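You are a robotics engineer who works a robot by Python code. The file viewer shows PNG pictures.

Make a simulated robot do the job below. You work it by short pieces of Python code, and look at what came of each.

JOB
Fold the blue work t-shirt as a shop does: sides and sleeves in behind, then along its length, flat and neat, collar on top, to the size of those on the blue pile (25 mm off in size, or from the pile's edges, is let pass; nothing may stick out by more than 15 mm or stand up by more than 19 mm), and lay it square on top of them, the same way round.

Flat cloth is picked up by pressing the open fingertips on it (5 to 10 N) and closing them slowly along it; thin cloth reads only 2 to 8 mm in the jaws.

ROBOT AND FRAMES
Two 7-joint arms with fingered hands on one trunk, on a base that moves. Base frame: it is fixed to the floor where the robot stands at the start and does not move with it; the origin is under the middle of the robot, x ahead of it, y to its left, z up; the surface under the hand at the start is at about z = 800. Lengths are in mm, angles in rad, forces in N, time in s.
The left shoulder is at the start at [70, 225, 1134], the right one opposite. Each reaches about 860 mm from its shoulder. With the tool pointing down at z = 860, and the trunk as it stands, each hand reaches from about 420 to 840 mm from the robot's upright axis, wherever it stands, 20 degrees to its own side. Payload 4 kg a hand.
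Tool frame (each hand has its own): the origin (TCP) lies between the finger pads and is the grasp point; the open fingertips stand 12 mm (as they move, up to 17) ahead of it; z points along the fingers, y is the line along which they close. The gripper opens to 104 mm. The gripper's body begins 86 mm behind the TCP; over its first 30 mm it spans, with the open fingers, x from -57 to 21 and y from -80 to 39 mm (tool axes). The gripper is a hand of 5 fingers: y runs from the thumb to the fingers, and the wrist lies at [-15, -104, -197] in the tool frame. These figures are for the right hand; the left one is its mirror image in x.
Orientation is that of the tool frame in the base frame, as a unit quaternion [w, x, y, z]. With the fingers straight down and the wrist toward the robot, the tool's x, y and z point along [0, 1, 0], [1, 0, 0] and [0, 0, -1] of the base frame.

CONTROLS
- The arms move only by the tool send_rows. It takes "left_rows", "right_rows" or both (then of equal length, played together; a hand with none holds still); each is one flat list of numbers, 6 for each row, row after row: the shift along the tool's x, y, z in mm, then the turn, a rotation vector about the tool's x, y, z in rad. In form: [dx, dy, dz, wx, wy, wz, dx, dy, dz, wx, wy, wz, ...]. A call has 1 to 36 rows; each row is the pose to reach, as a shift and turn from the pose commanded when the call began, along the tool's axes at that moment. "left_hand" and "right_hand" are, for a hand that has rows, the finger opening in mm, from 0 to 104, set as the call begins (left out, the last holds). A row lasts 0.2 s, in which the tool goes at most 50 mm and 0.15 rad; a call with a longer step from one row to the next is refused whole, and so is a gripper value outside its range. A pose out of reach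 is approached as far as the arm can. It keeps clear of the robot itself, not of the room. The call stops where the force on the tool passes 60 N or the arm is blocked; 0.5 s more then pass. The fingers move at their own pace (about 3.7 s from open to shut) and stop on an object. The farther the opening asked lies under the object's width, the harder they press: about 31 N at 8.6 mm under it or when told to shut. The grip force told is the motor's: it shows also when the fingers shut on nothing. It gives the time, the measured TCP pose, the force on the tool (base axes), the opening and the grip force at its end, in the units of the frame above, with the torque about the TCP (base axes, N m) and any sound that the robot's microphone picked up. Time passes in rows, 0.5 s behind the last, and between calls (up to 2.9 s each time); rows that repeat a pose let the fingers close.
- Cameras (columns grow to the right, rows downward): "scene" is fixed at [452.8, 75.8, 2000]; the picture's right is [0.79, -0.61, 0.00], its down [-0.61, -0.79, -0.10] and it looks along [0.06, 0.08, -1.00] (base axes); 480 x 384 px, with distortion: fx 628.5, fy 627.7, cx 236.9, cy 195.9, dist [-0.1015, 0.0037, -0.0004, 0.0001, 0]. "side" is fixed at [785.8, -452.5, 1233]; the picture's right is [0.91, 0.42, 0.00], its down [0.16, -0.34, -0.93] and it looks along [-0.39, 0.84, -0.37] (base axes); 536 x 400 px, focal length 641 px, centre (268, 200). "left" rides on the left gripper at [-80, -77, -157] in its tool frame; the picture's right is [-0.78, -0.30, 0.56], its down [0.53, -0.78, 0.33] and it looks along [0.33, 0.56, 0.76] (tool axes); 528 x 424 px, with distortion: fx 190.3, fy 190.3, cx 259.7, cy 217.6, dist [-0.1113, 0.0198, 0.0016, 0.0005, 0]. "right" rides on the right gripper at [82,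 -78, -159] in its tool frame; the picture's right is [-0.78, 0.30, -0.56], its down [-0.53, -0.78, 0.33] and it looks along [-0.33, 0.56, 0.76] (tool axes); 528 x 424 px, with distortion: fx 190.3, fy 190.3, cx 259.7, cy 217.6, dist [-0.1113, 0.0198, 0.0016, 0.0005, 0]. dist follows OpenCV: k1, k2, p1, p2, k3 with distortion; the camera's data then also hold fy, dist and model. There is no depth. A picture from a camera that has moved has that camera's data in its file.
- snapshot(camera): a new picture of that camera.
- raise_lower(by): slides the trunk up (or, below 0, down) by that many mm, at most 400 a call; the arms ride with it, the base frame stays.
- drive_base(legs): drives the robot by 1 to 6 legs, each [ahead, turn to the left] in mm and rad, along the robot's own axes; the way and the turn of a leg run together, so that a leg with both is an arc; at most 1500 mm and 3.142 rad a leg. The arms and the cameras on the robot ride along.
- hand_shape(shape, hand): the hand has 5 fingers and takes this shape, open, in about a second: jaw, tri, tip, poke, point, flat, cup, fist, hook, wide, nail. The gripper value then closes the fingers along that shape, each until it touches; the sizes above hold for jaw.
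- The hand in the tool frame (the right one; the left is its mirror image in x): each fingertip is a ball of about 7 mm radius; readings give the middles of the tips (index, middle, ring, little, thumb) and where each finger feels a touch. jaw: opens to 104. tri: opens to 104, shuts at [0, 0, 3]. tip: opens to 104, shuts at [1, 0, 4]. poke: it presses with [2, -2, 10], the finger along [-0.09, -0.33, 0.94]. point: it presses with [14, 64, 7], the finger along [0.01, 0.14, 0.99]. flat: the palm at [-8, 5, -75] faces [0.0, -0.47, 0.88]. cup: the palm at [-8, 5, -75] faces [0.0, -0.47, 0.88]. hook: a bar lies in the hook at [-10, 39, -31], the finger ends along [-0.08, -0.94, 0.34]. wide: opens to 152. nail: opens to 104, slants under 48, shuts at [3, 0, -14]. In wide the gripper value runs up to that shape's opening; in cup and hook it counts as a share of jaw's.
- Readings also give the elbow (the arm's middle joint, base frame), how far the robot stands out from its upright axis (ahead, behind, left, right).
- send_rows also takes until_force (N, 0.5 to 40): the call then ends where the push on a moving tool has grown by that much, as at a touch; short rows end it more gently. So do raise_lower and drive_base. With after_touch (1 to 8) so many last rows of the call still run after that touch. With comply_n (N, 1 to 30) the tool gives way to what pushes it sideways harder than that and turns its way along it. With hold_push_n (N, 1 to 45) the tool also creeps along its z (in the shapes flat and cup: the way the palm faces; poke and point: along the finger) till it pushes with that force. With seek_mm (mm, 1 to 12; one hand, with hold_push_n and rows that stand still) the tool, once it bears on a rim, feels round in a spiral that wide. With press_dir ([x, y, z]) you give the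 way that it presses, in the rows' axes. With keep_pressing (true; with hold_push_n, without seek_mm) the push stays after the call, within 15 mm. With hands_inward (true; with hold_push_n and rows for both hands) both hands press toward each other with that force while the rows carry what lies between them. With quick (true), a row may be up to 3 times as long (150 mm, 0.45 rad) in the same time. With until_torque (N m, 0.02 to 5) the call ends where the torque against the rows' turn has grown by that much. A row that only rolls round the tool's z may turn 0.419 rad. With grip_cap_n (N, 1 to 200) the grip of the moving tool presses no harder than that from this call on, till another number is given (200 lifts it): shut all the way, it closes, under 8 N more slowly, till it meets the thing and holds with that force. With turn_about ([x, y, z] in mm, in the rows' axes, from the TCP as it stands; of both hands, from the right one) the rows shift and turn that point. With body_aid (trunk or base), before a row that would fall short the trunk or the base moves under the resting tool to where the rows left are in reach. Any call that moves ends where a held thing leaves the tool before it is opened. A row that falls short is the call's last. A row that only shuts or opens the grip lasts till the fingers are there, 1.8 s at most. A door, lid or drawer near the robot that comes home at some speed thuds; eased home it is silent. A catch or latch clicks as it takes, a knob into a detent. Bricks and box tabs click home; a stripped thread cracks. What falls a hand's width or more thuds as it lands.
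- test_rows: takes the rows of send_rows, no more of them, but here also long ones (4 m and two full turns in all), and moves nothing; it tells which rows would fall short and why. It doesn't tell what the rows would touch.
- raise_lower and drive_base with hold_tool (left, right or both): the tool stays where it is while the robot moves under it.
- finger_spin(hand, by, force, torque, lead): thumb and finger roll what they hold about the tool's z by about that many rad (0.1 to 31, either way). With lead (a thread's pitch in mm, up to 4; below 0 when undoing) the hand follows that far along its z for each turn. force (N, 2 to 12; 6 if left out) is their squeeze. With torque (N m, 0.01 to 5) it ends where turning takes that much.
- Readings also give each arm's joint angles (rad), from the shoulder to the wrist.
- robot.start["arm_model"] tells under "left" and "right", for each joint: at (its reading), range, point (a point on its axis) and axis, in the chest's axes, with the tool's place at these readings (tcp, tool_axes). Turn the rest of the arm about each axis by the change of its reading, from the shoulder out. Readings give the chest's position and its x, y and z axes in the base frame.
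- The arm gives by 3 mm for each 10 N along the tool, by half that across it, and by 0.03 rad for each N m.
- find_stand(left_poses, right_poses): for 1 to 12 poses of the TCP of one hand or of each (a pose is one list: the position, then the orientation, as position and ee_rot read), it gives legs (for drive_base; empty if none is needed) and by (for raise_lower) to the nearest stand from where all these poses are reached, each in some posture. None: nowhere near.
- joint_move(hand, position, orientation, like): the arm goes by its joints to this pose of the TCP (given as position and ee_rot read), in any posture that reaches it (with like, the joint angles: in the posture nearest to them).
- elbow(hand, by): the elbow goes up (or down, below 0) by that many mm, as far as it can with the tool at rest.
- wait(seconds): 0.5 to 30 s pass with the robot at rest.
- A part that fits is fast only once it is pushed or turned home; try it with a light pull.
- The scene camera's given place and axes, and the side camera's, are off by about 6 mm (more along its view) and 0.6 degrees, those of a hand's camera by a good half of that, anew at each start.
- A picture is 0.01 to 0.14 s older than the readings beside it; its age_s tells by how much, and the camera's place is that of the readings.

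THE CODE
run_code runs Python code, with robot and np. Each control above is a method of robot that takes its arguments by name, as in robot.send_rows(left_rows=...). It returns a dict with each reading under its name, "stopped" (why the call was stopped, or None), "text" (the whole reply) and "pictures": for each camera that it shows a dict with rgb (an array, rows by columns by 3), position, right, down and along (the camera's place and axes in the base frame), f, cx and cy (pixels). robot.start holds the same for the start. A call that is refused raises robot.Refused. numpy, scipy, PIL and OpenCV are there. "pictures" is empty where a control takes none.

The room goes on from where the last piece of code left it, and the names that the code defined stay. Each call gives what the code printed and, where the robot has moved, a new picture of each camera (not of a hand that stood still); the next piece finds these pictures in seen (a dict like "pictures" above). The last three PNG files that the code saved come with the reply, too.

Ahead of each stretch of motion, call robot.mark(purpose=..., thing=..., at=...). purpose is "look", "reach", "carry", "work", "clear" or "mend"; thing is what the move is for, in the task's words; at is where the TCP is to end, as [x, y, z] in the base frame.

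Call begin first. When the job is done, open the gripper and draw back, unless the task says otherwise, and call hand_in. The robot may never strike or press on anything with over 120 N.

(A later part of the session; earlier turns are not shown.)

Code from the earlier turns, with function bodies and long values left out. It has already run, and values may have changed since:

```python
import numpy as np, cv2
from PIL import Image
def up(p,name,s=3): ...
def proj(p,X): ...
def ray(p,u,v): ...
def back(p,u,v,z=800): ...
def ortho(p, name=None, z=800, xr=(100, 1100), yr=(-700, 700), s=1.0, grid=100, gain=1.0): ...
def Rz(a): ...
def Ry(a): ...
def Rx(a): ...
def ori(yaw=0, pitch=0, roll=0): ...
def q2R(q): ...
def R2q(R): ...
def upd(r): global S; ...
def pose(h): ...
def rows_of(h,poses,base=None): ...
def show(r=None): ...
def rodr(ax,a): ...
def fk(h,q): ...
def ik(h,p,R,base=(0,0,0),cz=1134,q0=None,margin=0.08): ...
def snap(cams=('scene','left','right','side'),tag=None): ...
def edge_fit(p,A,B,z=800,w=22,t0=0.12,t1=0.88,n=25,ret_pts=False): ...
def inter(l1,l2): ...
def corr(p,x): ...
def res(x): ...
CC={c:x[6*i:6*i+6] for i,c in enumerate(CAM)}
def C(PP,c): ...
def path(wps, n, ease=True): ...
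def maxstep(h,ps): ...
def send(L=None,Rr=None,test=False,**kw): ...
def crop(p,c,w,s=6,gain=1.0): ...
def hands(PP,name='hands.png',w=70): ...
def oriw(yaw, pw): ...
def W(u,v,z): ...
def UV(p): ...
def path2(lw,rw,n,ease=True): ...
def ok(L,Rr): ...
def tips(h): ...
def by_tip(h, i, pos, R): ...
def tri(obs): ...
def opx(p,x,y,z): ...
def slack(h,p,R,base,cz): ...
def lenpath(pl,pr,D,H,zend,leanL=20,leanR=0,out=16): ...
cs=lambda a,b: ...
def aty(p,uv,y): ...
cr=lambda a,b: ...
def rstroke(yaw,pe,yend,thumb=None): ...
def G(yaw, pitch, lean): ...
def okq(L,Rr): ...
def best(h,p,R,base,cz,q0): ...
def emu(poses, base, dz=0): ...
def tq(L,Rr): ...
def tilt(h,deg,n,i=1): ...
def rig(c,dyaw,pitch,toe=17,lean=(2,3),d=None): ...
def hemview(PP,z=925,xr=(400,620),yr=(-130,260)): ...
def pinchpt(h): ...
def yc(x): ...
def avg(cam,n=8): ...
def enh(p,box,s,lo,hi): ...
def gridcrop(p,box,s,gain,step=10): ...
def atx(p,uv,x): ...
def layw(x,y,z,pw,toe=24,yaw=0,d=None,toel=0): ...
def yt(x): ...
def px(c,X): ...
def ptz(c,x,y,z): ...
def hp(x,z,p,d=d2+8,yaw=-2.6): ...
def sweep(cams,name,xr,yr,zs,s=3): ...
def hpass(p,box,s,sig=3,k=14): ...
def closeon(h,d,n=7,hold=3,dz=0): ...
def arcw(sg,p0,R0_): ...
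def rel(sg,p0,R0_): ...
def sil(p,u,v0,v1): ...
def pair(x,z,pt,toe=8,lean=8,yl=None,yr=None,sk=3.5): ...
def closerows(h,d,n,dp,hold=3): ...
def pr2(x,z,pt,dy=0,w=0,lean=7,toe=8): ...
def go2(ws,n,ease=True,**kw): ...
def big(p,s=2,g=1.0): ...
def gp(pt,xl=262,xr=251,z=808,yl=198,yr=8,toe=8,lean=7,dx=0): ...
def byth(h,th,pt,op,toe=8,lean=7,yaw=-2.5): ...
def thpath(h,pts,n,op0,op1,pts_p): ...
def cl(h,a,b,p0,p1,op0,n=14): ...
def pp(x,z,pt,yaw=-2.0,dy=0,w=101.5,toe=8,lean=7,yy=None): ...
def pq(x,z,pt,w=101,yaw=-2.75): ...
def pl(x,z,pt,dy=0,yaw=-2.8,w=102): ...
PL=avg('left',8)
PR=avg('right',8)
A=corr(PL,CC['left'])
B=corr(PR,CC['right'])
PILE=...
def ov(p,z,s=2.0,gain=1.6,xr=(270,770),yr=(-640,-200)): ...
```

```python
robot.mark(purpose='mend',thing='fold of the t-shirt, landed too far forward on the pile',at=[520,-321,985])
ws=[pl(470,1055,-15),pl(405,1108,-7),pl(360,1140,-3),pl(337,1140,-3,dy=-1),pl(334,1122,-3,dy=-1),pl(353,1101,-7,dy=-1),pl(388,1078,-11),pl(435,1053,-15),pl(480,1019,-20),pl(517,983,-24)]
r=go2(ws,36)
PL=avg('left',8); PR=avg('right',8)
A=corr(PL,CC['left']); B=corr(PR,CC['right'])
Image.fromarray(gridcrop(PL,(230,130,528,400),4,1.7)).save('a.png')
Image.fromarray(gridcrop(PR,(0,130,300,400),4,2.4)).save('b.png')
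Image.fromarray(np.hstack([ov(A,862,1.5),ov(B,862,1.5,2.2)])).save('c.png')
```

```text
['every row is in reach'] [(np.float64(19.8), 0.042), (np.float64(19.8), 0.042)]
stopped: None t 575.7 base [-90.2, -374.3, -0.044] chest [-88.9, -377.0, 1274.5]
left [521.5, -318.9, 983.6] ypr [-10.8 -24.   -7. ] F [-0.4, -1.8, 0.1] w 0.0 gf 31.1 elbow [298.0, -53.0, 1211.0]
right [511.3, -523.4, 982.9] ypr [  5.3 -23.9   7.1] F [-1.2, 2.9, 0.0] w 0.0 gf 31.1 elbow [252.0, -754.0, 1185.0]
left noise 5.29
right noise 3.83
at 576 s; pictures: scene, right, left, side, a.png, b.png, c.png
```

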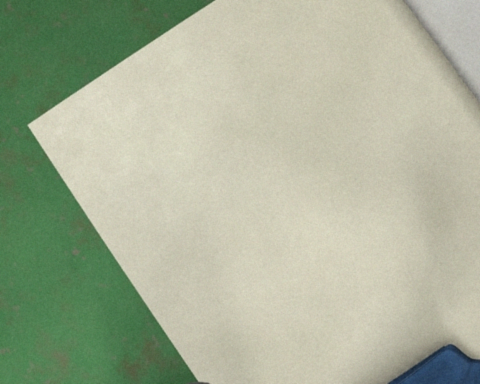

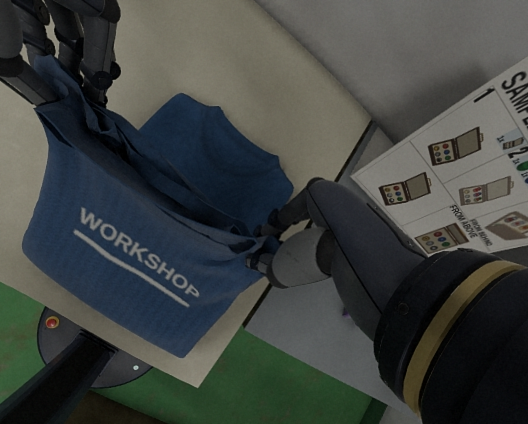

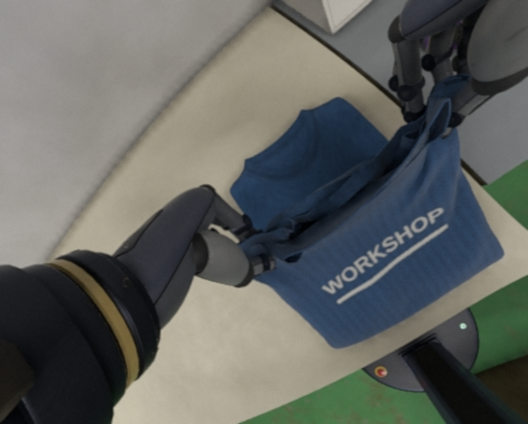

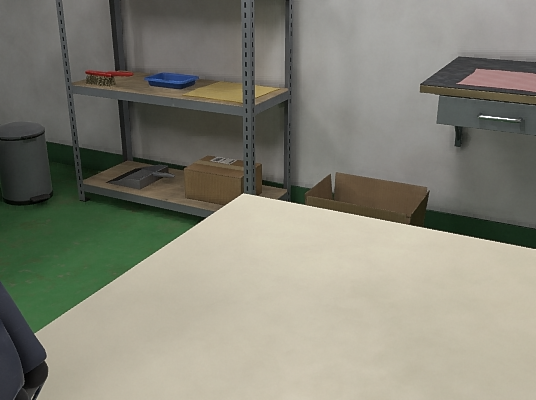

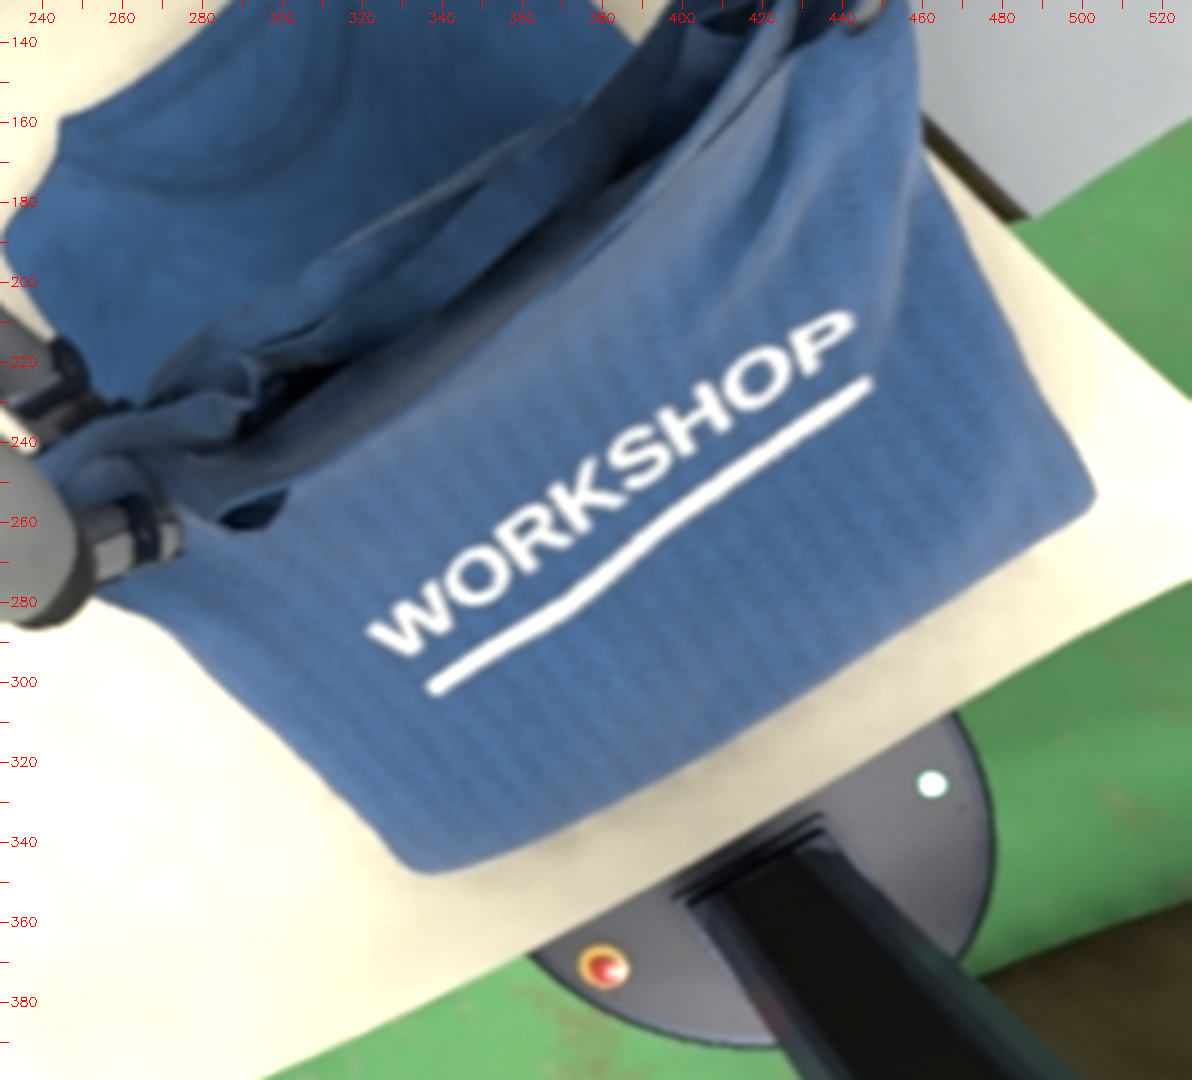

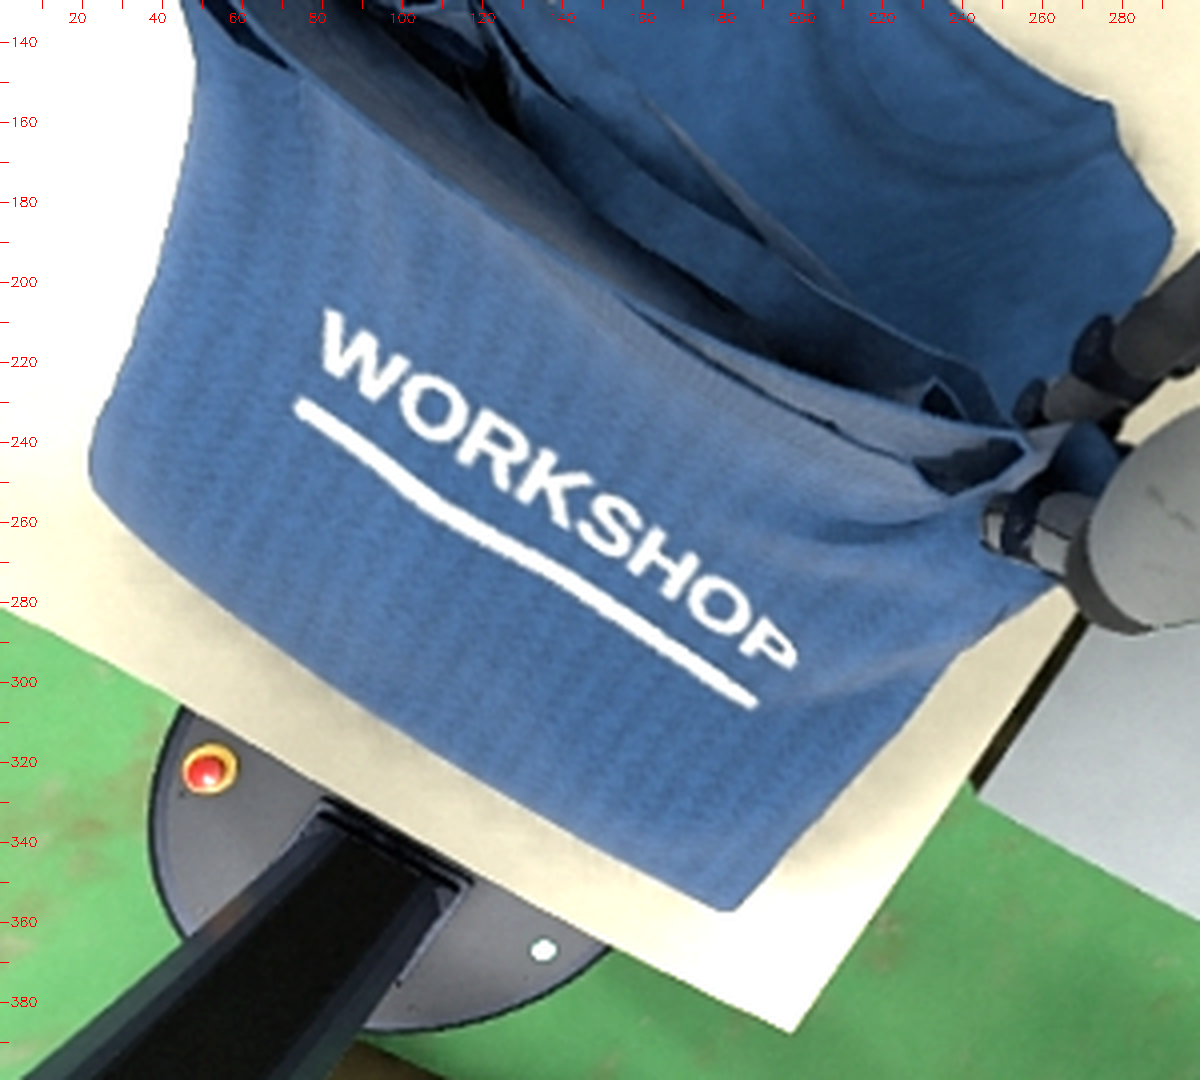

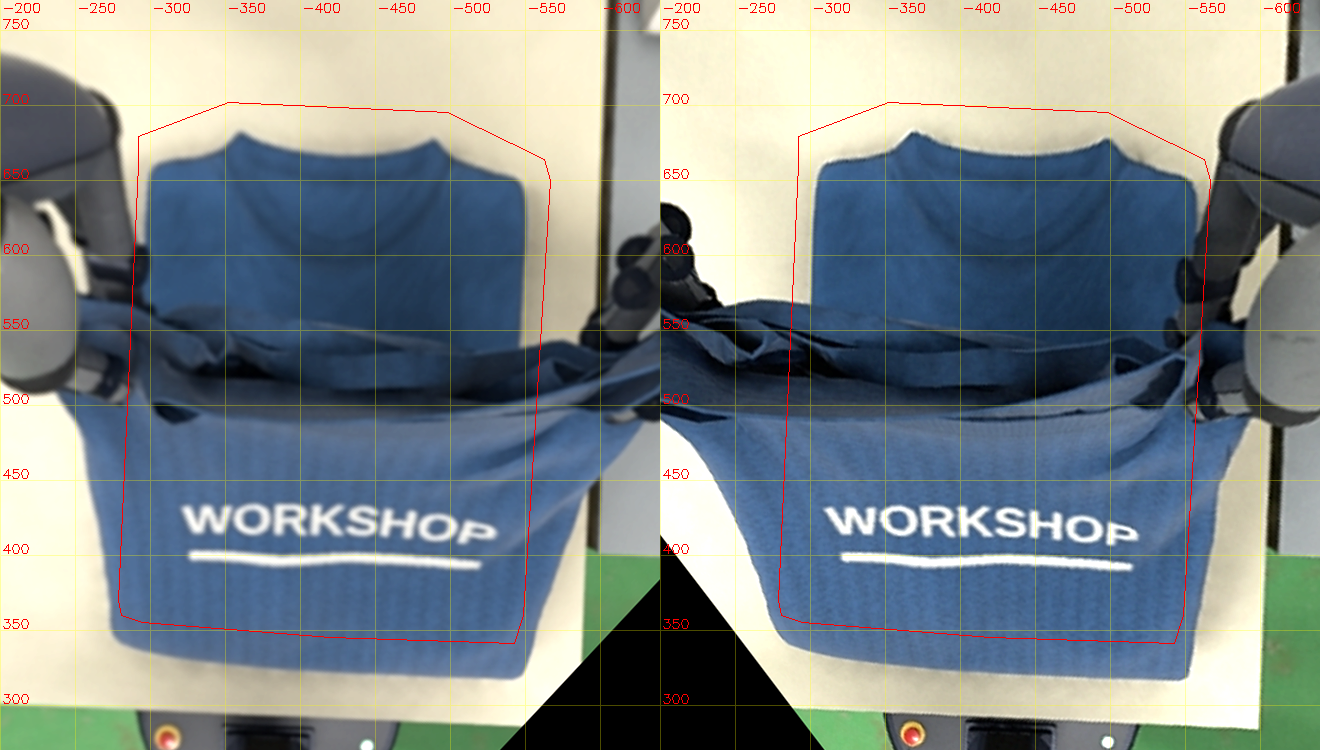

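```python
for n,a,b in [('NL',(333,347),(23,248)),('NR',(503,254),(181,357)),('bar L',(337,302),(74,231)),('bar R',(447,225),(188,305))]:
    print(n,tri([(A,a),(B,b)]))
robot.mark(purpose='carry',thing='folded blue work t-shirt onto the blue pile',at=[637,-325,868])
r=upd(robot.drive_base(legs=[[205,0]],hold_tool='both')); show(r)
if r['stopped'] is None:
    r=go2([pl(560,945,-28),pl(597,905,-32),pl(618,880,-35)],12)
PL=avg('left',8); PR=avg('right',8)
A=corr(PL,CC['left']); B=corr(PR,CC['right'])
Image.fromarray(big(PL,2,1.6)).save('a.png')
Image.fromarray(big(PR,2,2.2)).save('b.png')
Image.fromarray(np.hstack([ov(A,862,1.5),ov(B,862,1.5,2.2)])).save('c.png')
```

```text
NL (array([ 332.5, -267.4,  836.2]), [0.6, 0.6])
NR (array([ 314.8, -550.3,  855. ]), [0.7, 0.7])
bar L (array([ 404.7, -328.7,  877.5]), [0.8, 0.8])
bar R (array([ 401.2, -509.7,  884.2]), [0.1, 0.1])
stopped: None t 580.8 base [114.2, -383.4, -0.045] chest [114.7, -385.8, 1273.6]
left [520.5, -319.0, 983.2] ypr [-10.8 -23.9  -6.9] F [0.5, -1.0, -1.4] w 0.0 gf 31.0 elbow [454.0, 27.0, 1201.0]
right [509.8, -523.4, 983.7] ypr [  5.3 -23.8   7. ] F [-0.7, 1.3, -0.2] w 0.0 gf 30.3 elbow [382.0, -851.0, 1173.0]
['every row is in reach'] [(np.float64(15.2), 0.019), (np.float64(15.2), 0.019)]
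stopped: None t 584.0 base [114.1, -383.4, -0.045] chest [114.8, -385.9, 1273.6]
left [623.1, -325.0, 880.0] ypr [-10.8 -35.1  -7.1] F [-1.0, -0.4, 0.0] w 0.0 gf 31.0 elbow [479.0, -43.0, 1157.0]
right [613.3, -528.6, 879.5] ypr [  5.1 -34.8   6.9] F [-1.3, 2.8, -0.1] w 0.0 gf 31.2 elbow [423.0, -783.0, 1135.0]
left noise 4.75
right noise 3.15
at 588 s; pictures: scene, right, left, side, a.png, b.png, c.png
```

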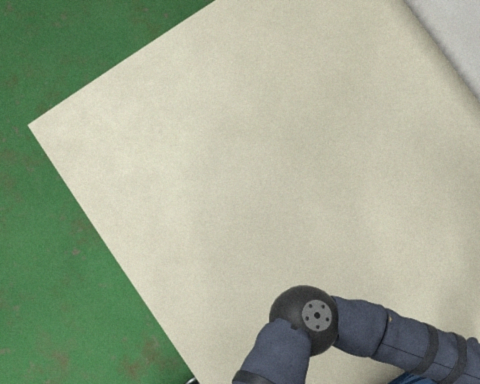

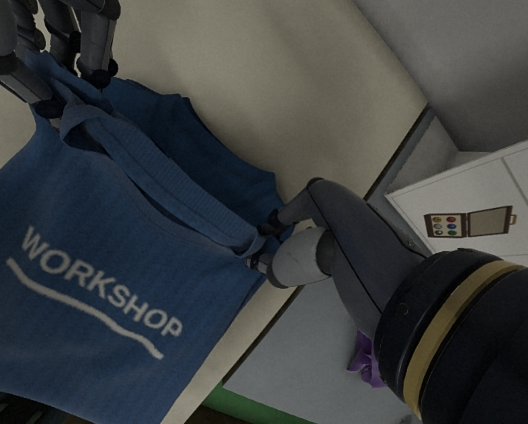

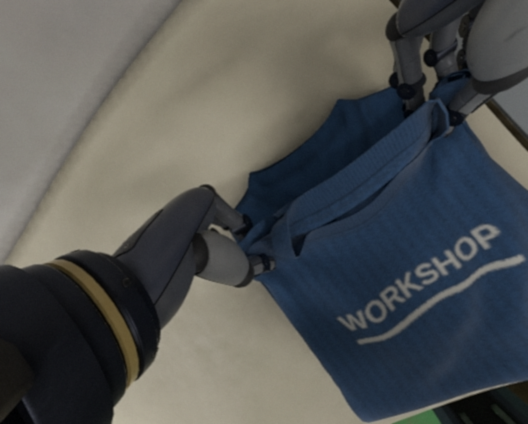

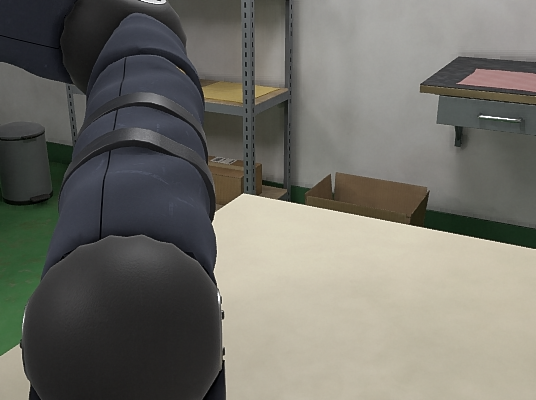

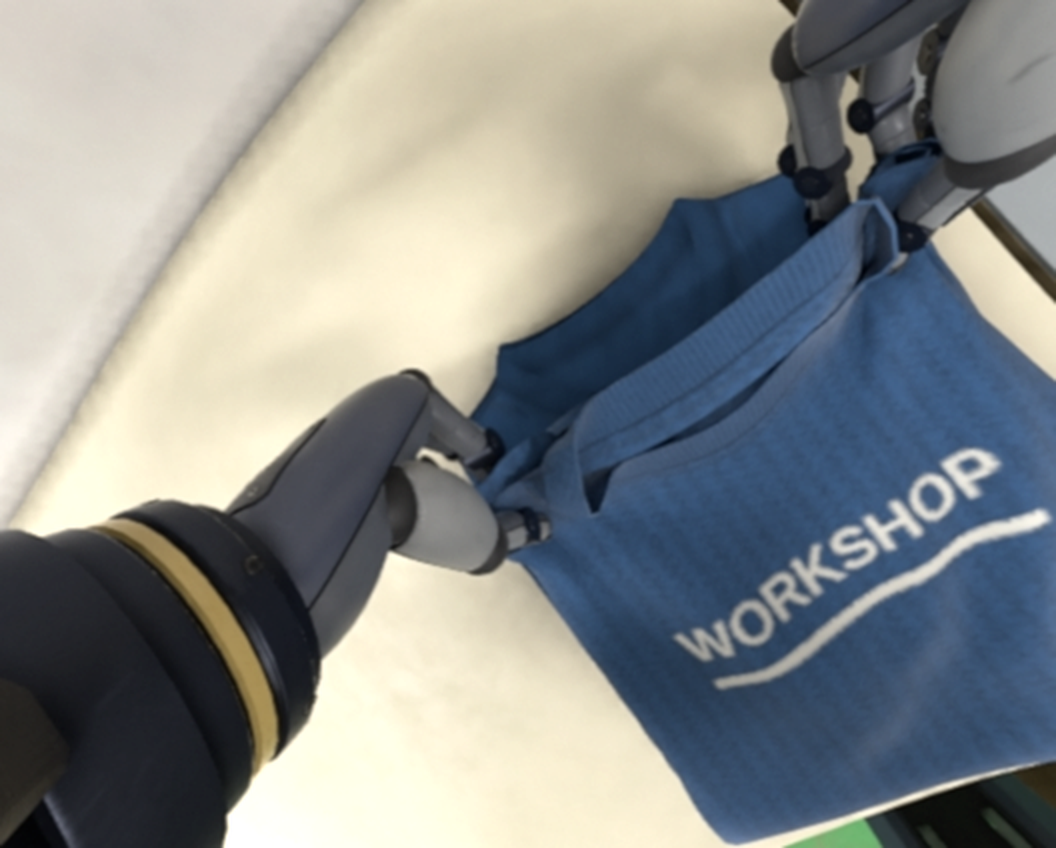

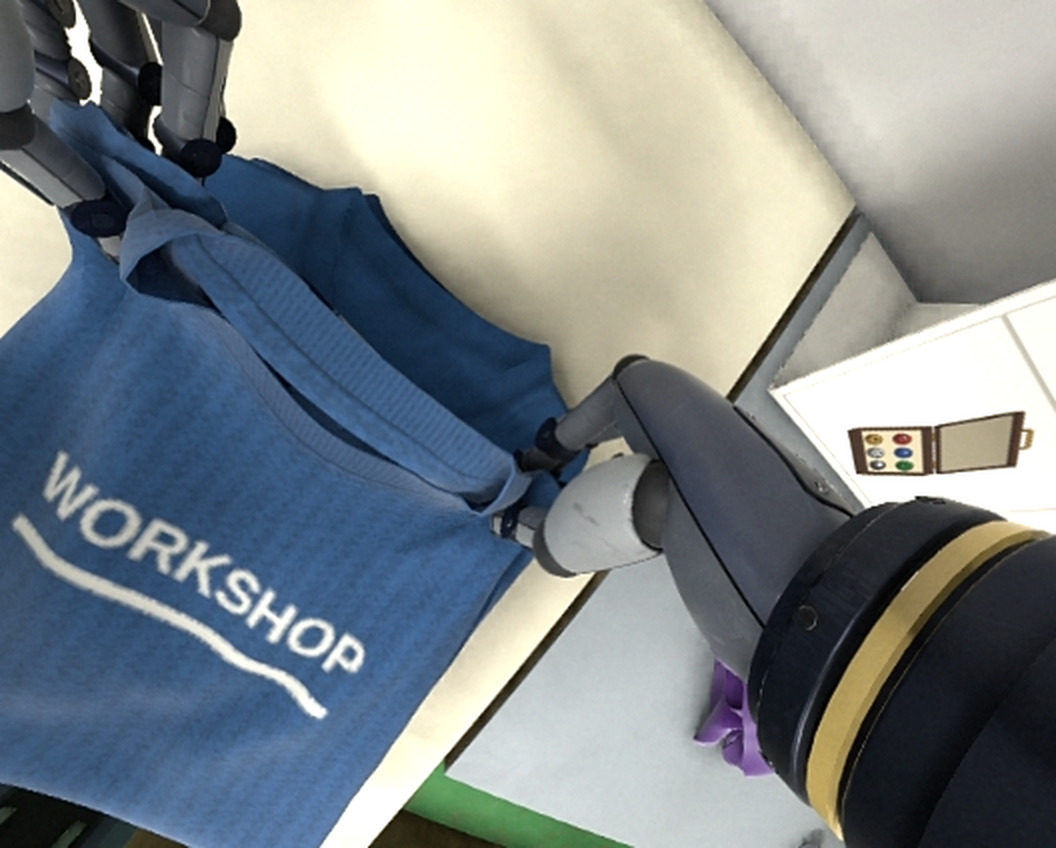

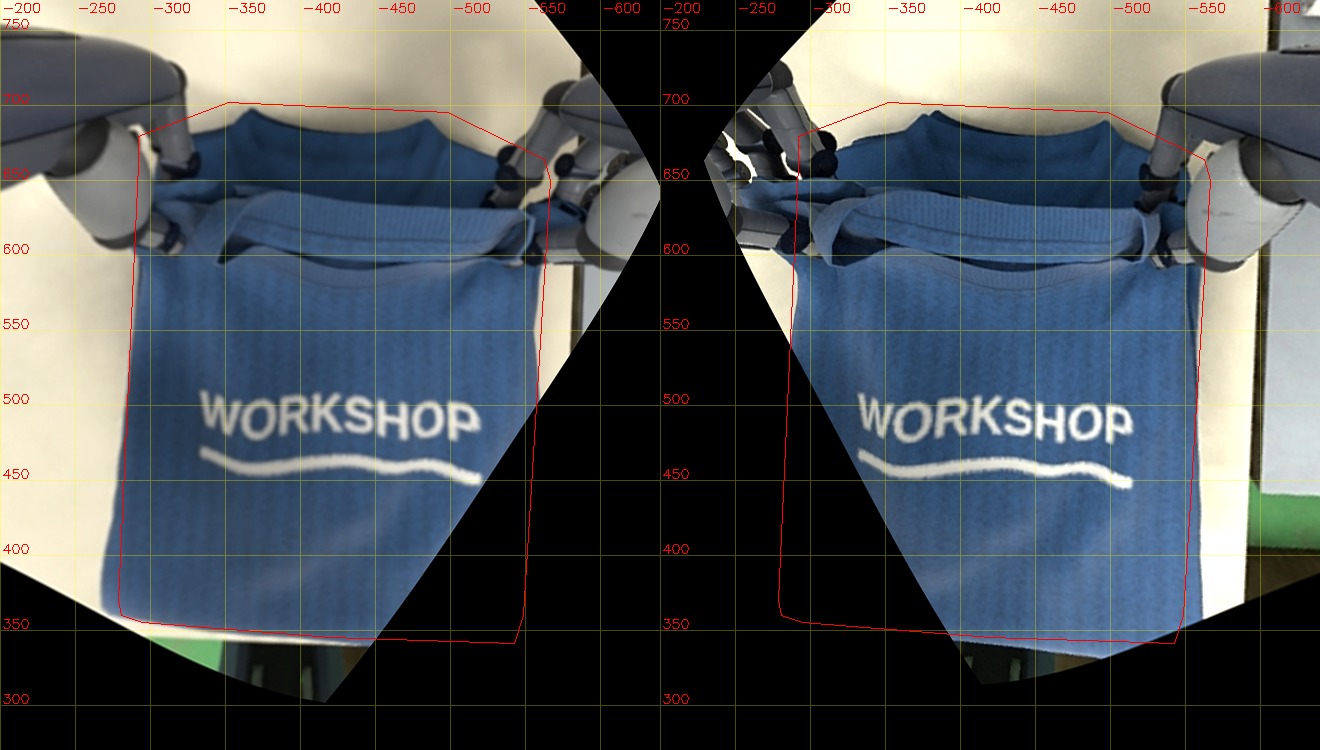

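```python
r=go2([pl(626,868,-42,yaw=-2.0),pl(632,861,-48,yaw=-1.4)],6)
for h in('left','right'): print(h,np.round(tips(h),0),r.get(h+'_touch'))
PL=avg('left',8); PR=avg('right',8)
A=corr(PL,CC['left']); B=corr(PR,CC['right'])
Image.fromarray(big(PL,2,1.6)).save('a.png')
Image.fromarray(big(PR,2,2.2)).save('b.png')
Image.fromarray(np.hstack([ov(A,862,1.5),ov(B,862,1.5,2.2)])).save('c.png')
```

```text
['every row is in reach'] [(np.float64(4.8), 0.047), (np.float64(5.2), 0.047)]
stopped: None t 593.2 base [114.1, -383.4, -0.045] chest [114.8, -385.7, 1274.1]
left [634.2, -325.6, 861.4] ypr [ -9.5 -47.9  -7. ] F [-1.6, -0.7, 1.0] w 0.0 gf 30.9 elbow [493.0, -96.0, 1149.0]
right [628.9, -528.4, 861.7] ypr [  6.7 -48.2   7.3] F [-2.4, 3.3, -1.9] w 0.0 gf 31.0 elbow [452.0, -724.0, 1132.0]
left [[ 632. -332.  856.]
 [ 634. -318.  854.]
 [ 636. -298.  860.]
 [ 648. -284.  864.]
 [ 622. -326.  870.]] None
right [[ 630. -522.  854.]
 [ 631. -533.  853.]
 [ 628. -556.  865.]
 [ 639. -572.  866.]
 [ 620. -528.  868.]] None
left noise 4.77
right noise 2.36
at 597 s; pictures: scene, right, left, side, a.png, b.png, c.png
```

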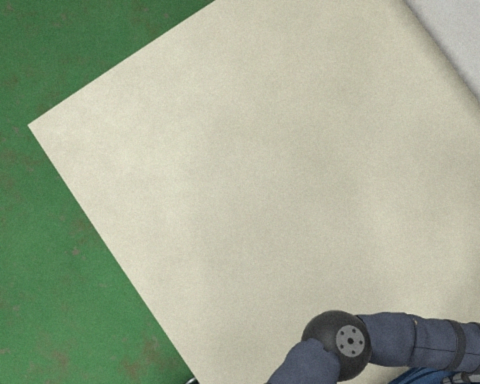

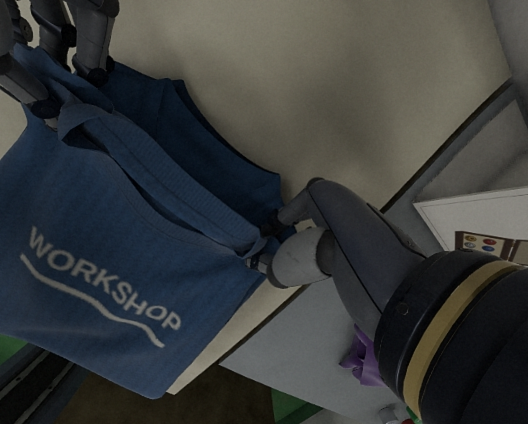

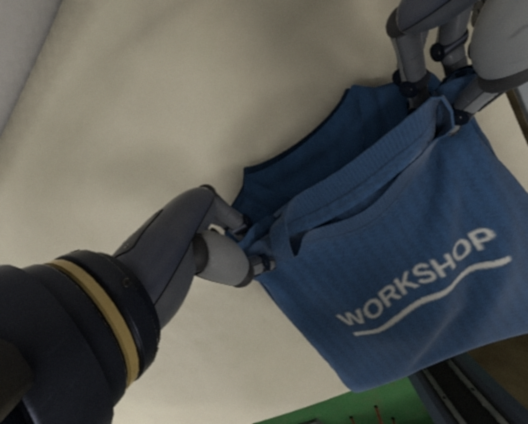

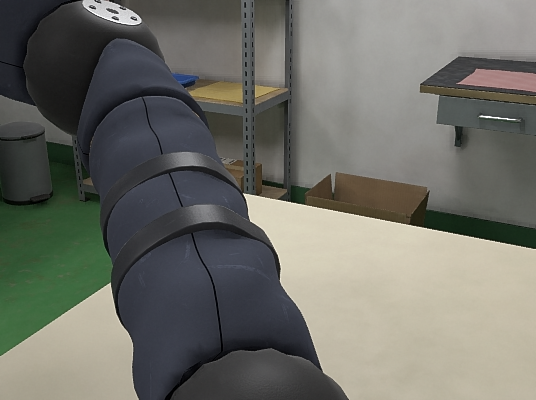

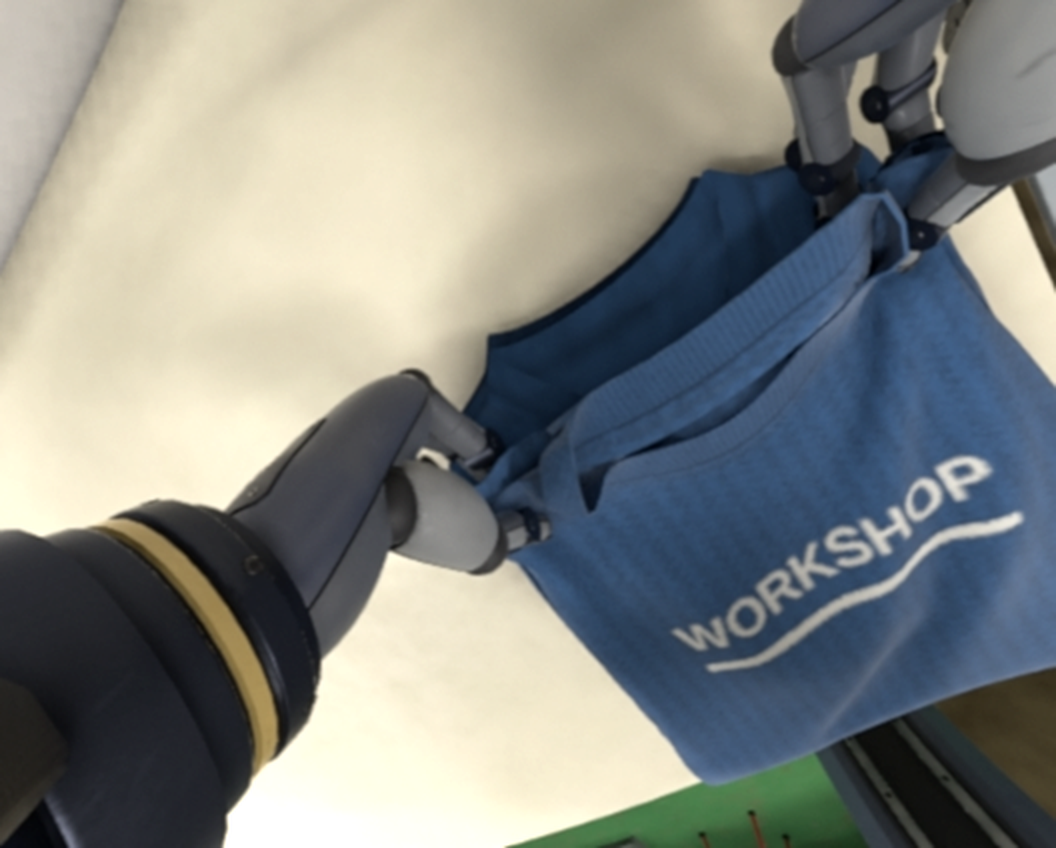

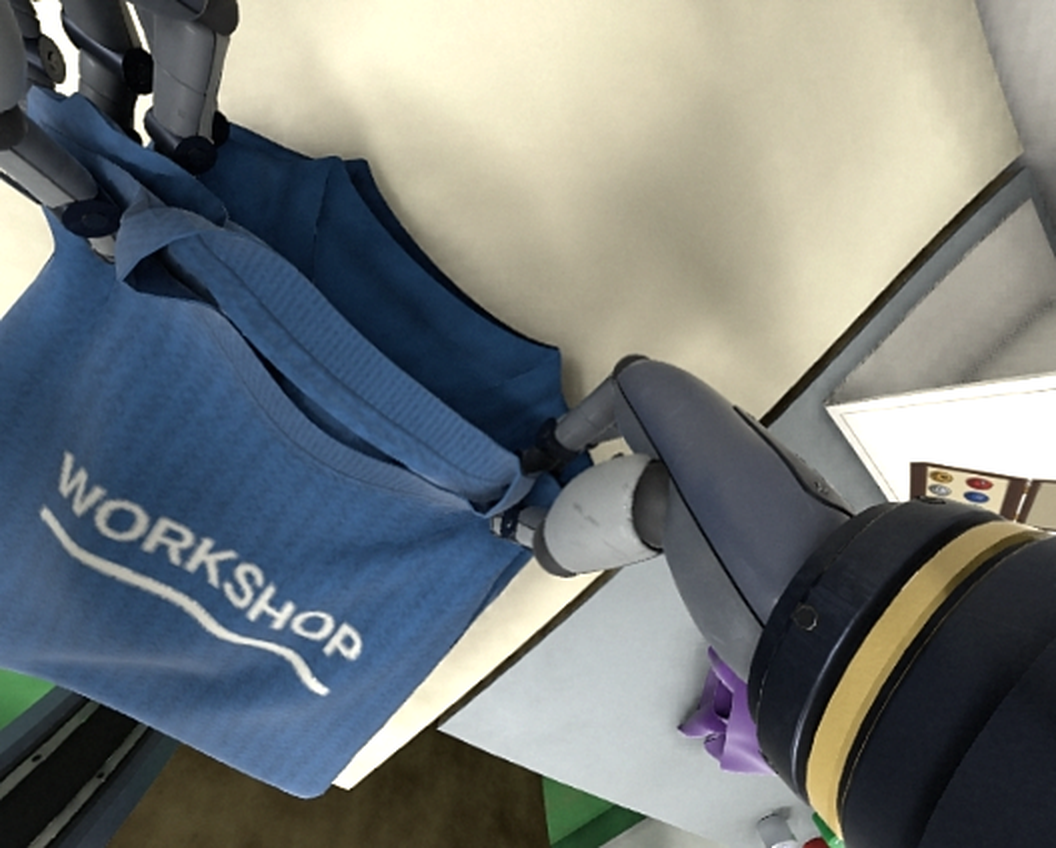

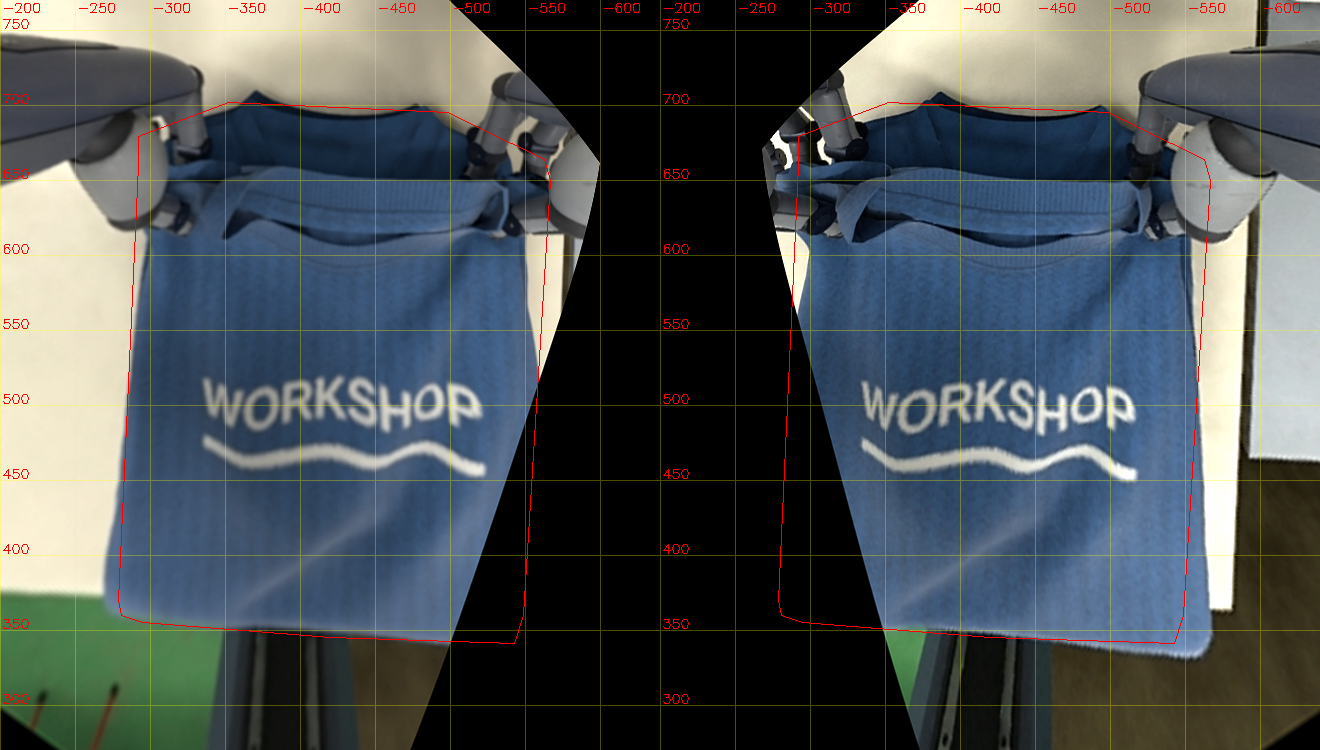

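```python
robot.mark(purpose='clear',thing='shoulders of the t-shirt on the pile',at=[640,-325,1030])
def byf(h,f,pt,op,yaw=-1.4,toe=8,lean=7):
    s=-1 if h=='left' else 1
    R=ori(yaw+s*toe,pt,s*lean)
    return (np.array(f,float)-R@np.array([0,(7.5+op/2),4.3]),R)
out={}
for h in('left','right'):
    p,R=pose(h); f0=p+R@np.array([0,7.5,4.3]); rows=[]
    for k in range(1,15):
        t=0.2*k; op=min(30,28*t); s=np.clip((t-0.5)/2.3,0,1); s=0.5*s+0.5*s*s*(3-2*s) if k<14 else 1
        f=f0+np.array([88*s,-4*s,-3*min(1,t)]); rows.append(byf(h,f,-48+14*s,op))
    i=0 if h=='left' else 1
    rows+=path([rows[-1],pl(708,900,-28)[i],pl(680,975,-23)[i],pl(625,1040,-20)[i]],10)
    out[h]=rows
print(np.round([a[0] for a in out['left']]))
if ok(out['left'],out['right']): r=send(out['left'],out['right'],left_hand=30,right_hand=30)
PL=avg('left',8); PR=avg('right',8)
A=corr(PL,CC['left']); B=corr(PR,CC['right'])
Image.fromarray(gridcrop(PL,(220,100,528,380),4,1.7)).save('a.png')
Image.fromarray(gridcrop(PR,(0,100,308,380),4,2.4)).save('b.png')
Image.fromarray(np.hstack([ov(A,858,1.5),ov(B,858,1.5,2.2)])).save('c.png')
```

```text
[[ 632. -325.  863.]
 [ 631. -325.  864.]
 [ 631. -325.  866.]
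 [ 634. -325.  867.]
 [ 639. -325.  868.]
 [ 646. -325.  869.]
 [ 655. -325.  868.]
 [ 664. -326.  868.]
 [ 673. -326.  868.]
 [ 682. -326.  867.]
 [ 690. -327.  867.]
 [ 697. -327.  867.]
 [ 703. -327.  866.]
 [ 708. -327.  866.]
 [ 711. -328.  879.]
 [ 713. -329.  896.]
 [ 711. -329.  917.]
 [ 703. -329.  939.]
 [ 692. -328.  962.]
 [ 680. -327.  983.]
 [ 667. -327. 1002.]
 [ 653. -326. 1019.]
 [ 640. -325. 1031.]
 [ 630. -325. 1040.]]
['every row is in reach'] [(np.float64(25.6), 0.055), (np.float64(25.5), 0.056)]
stopped: None t 602.8 base [114.1, -383.4, -0.045] chest [114.4, -385.8, 1272.9]
left [629.6, -324.0, 1040.0] ypr [-10.6 -19.9  -7.2] F [-1.4, -1.5, -0.8] w 29.0 gf 0.1 elbow [477.0, 3.0, 1237.0]
right [620.0, -529.5, 1040.1] ypr [  5.1 -19.7   6.7] F [-0.9, 0.5, -1.3] w 29.3 gf 0.1 elbow [420.0, -824.0, 1205.0]
left noise 4.36
right noise 4.07
at 603 s; pictures: scene, right, left, side, a.png, b.png, c.png
```

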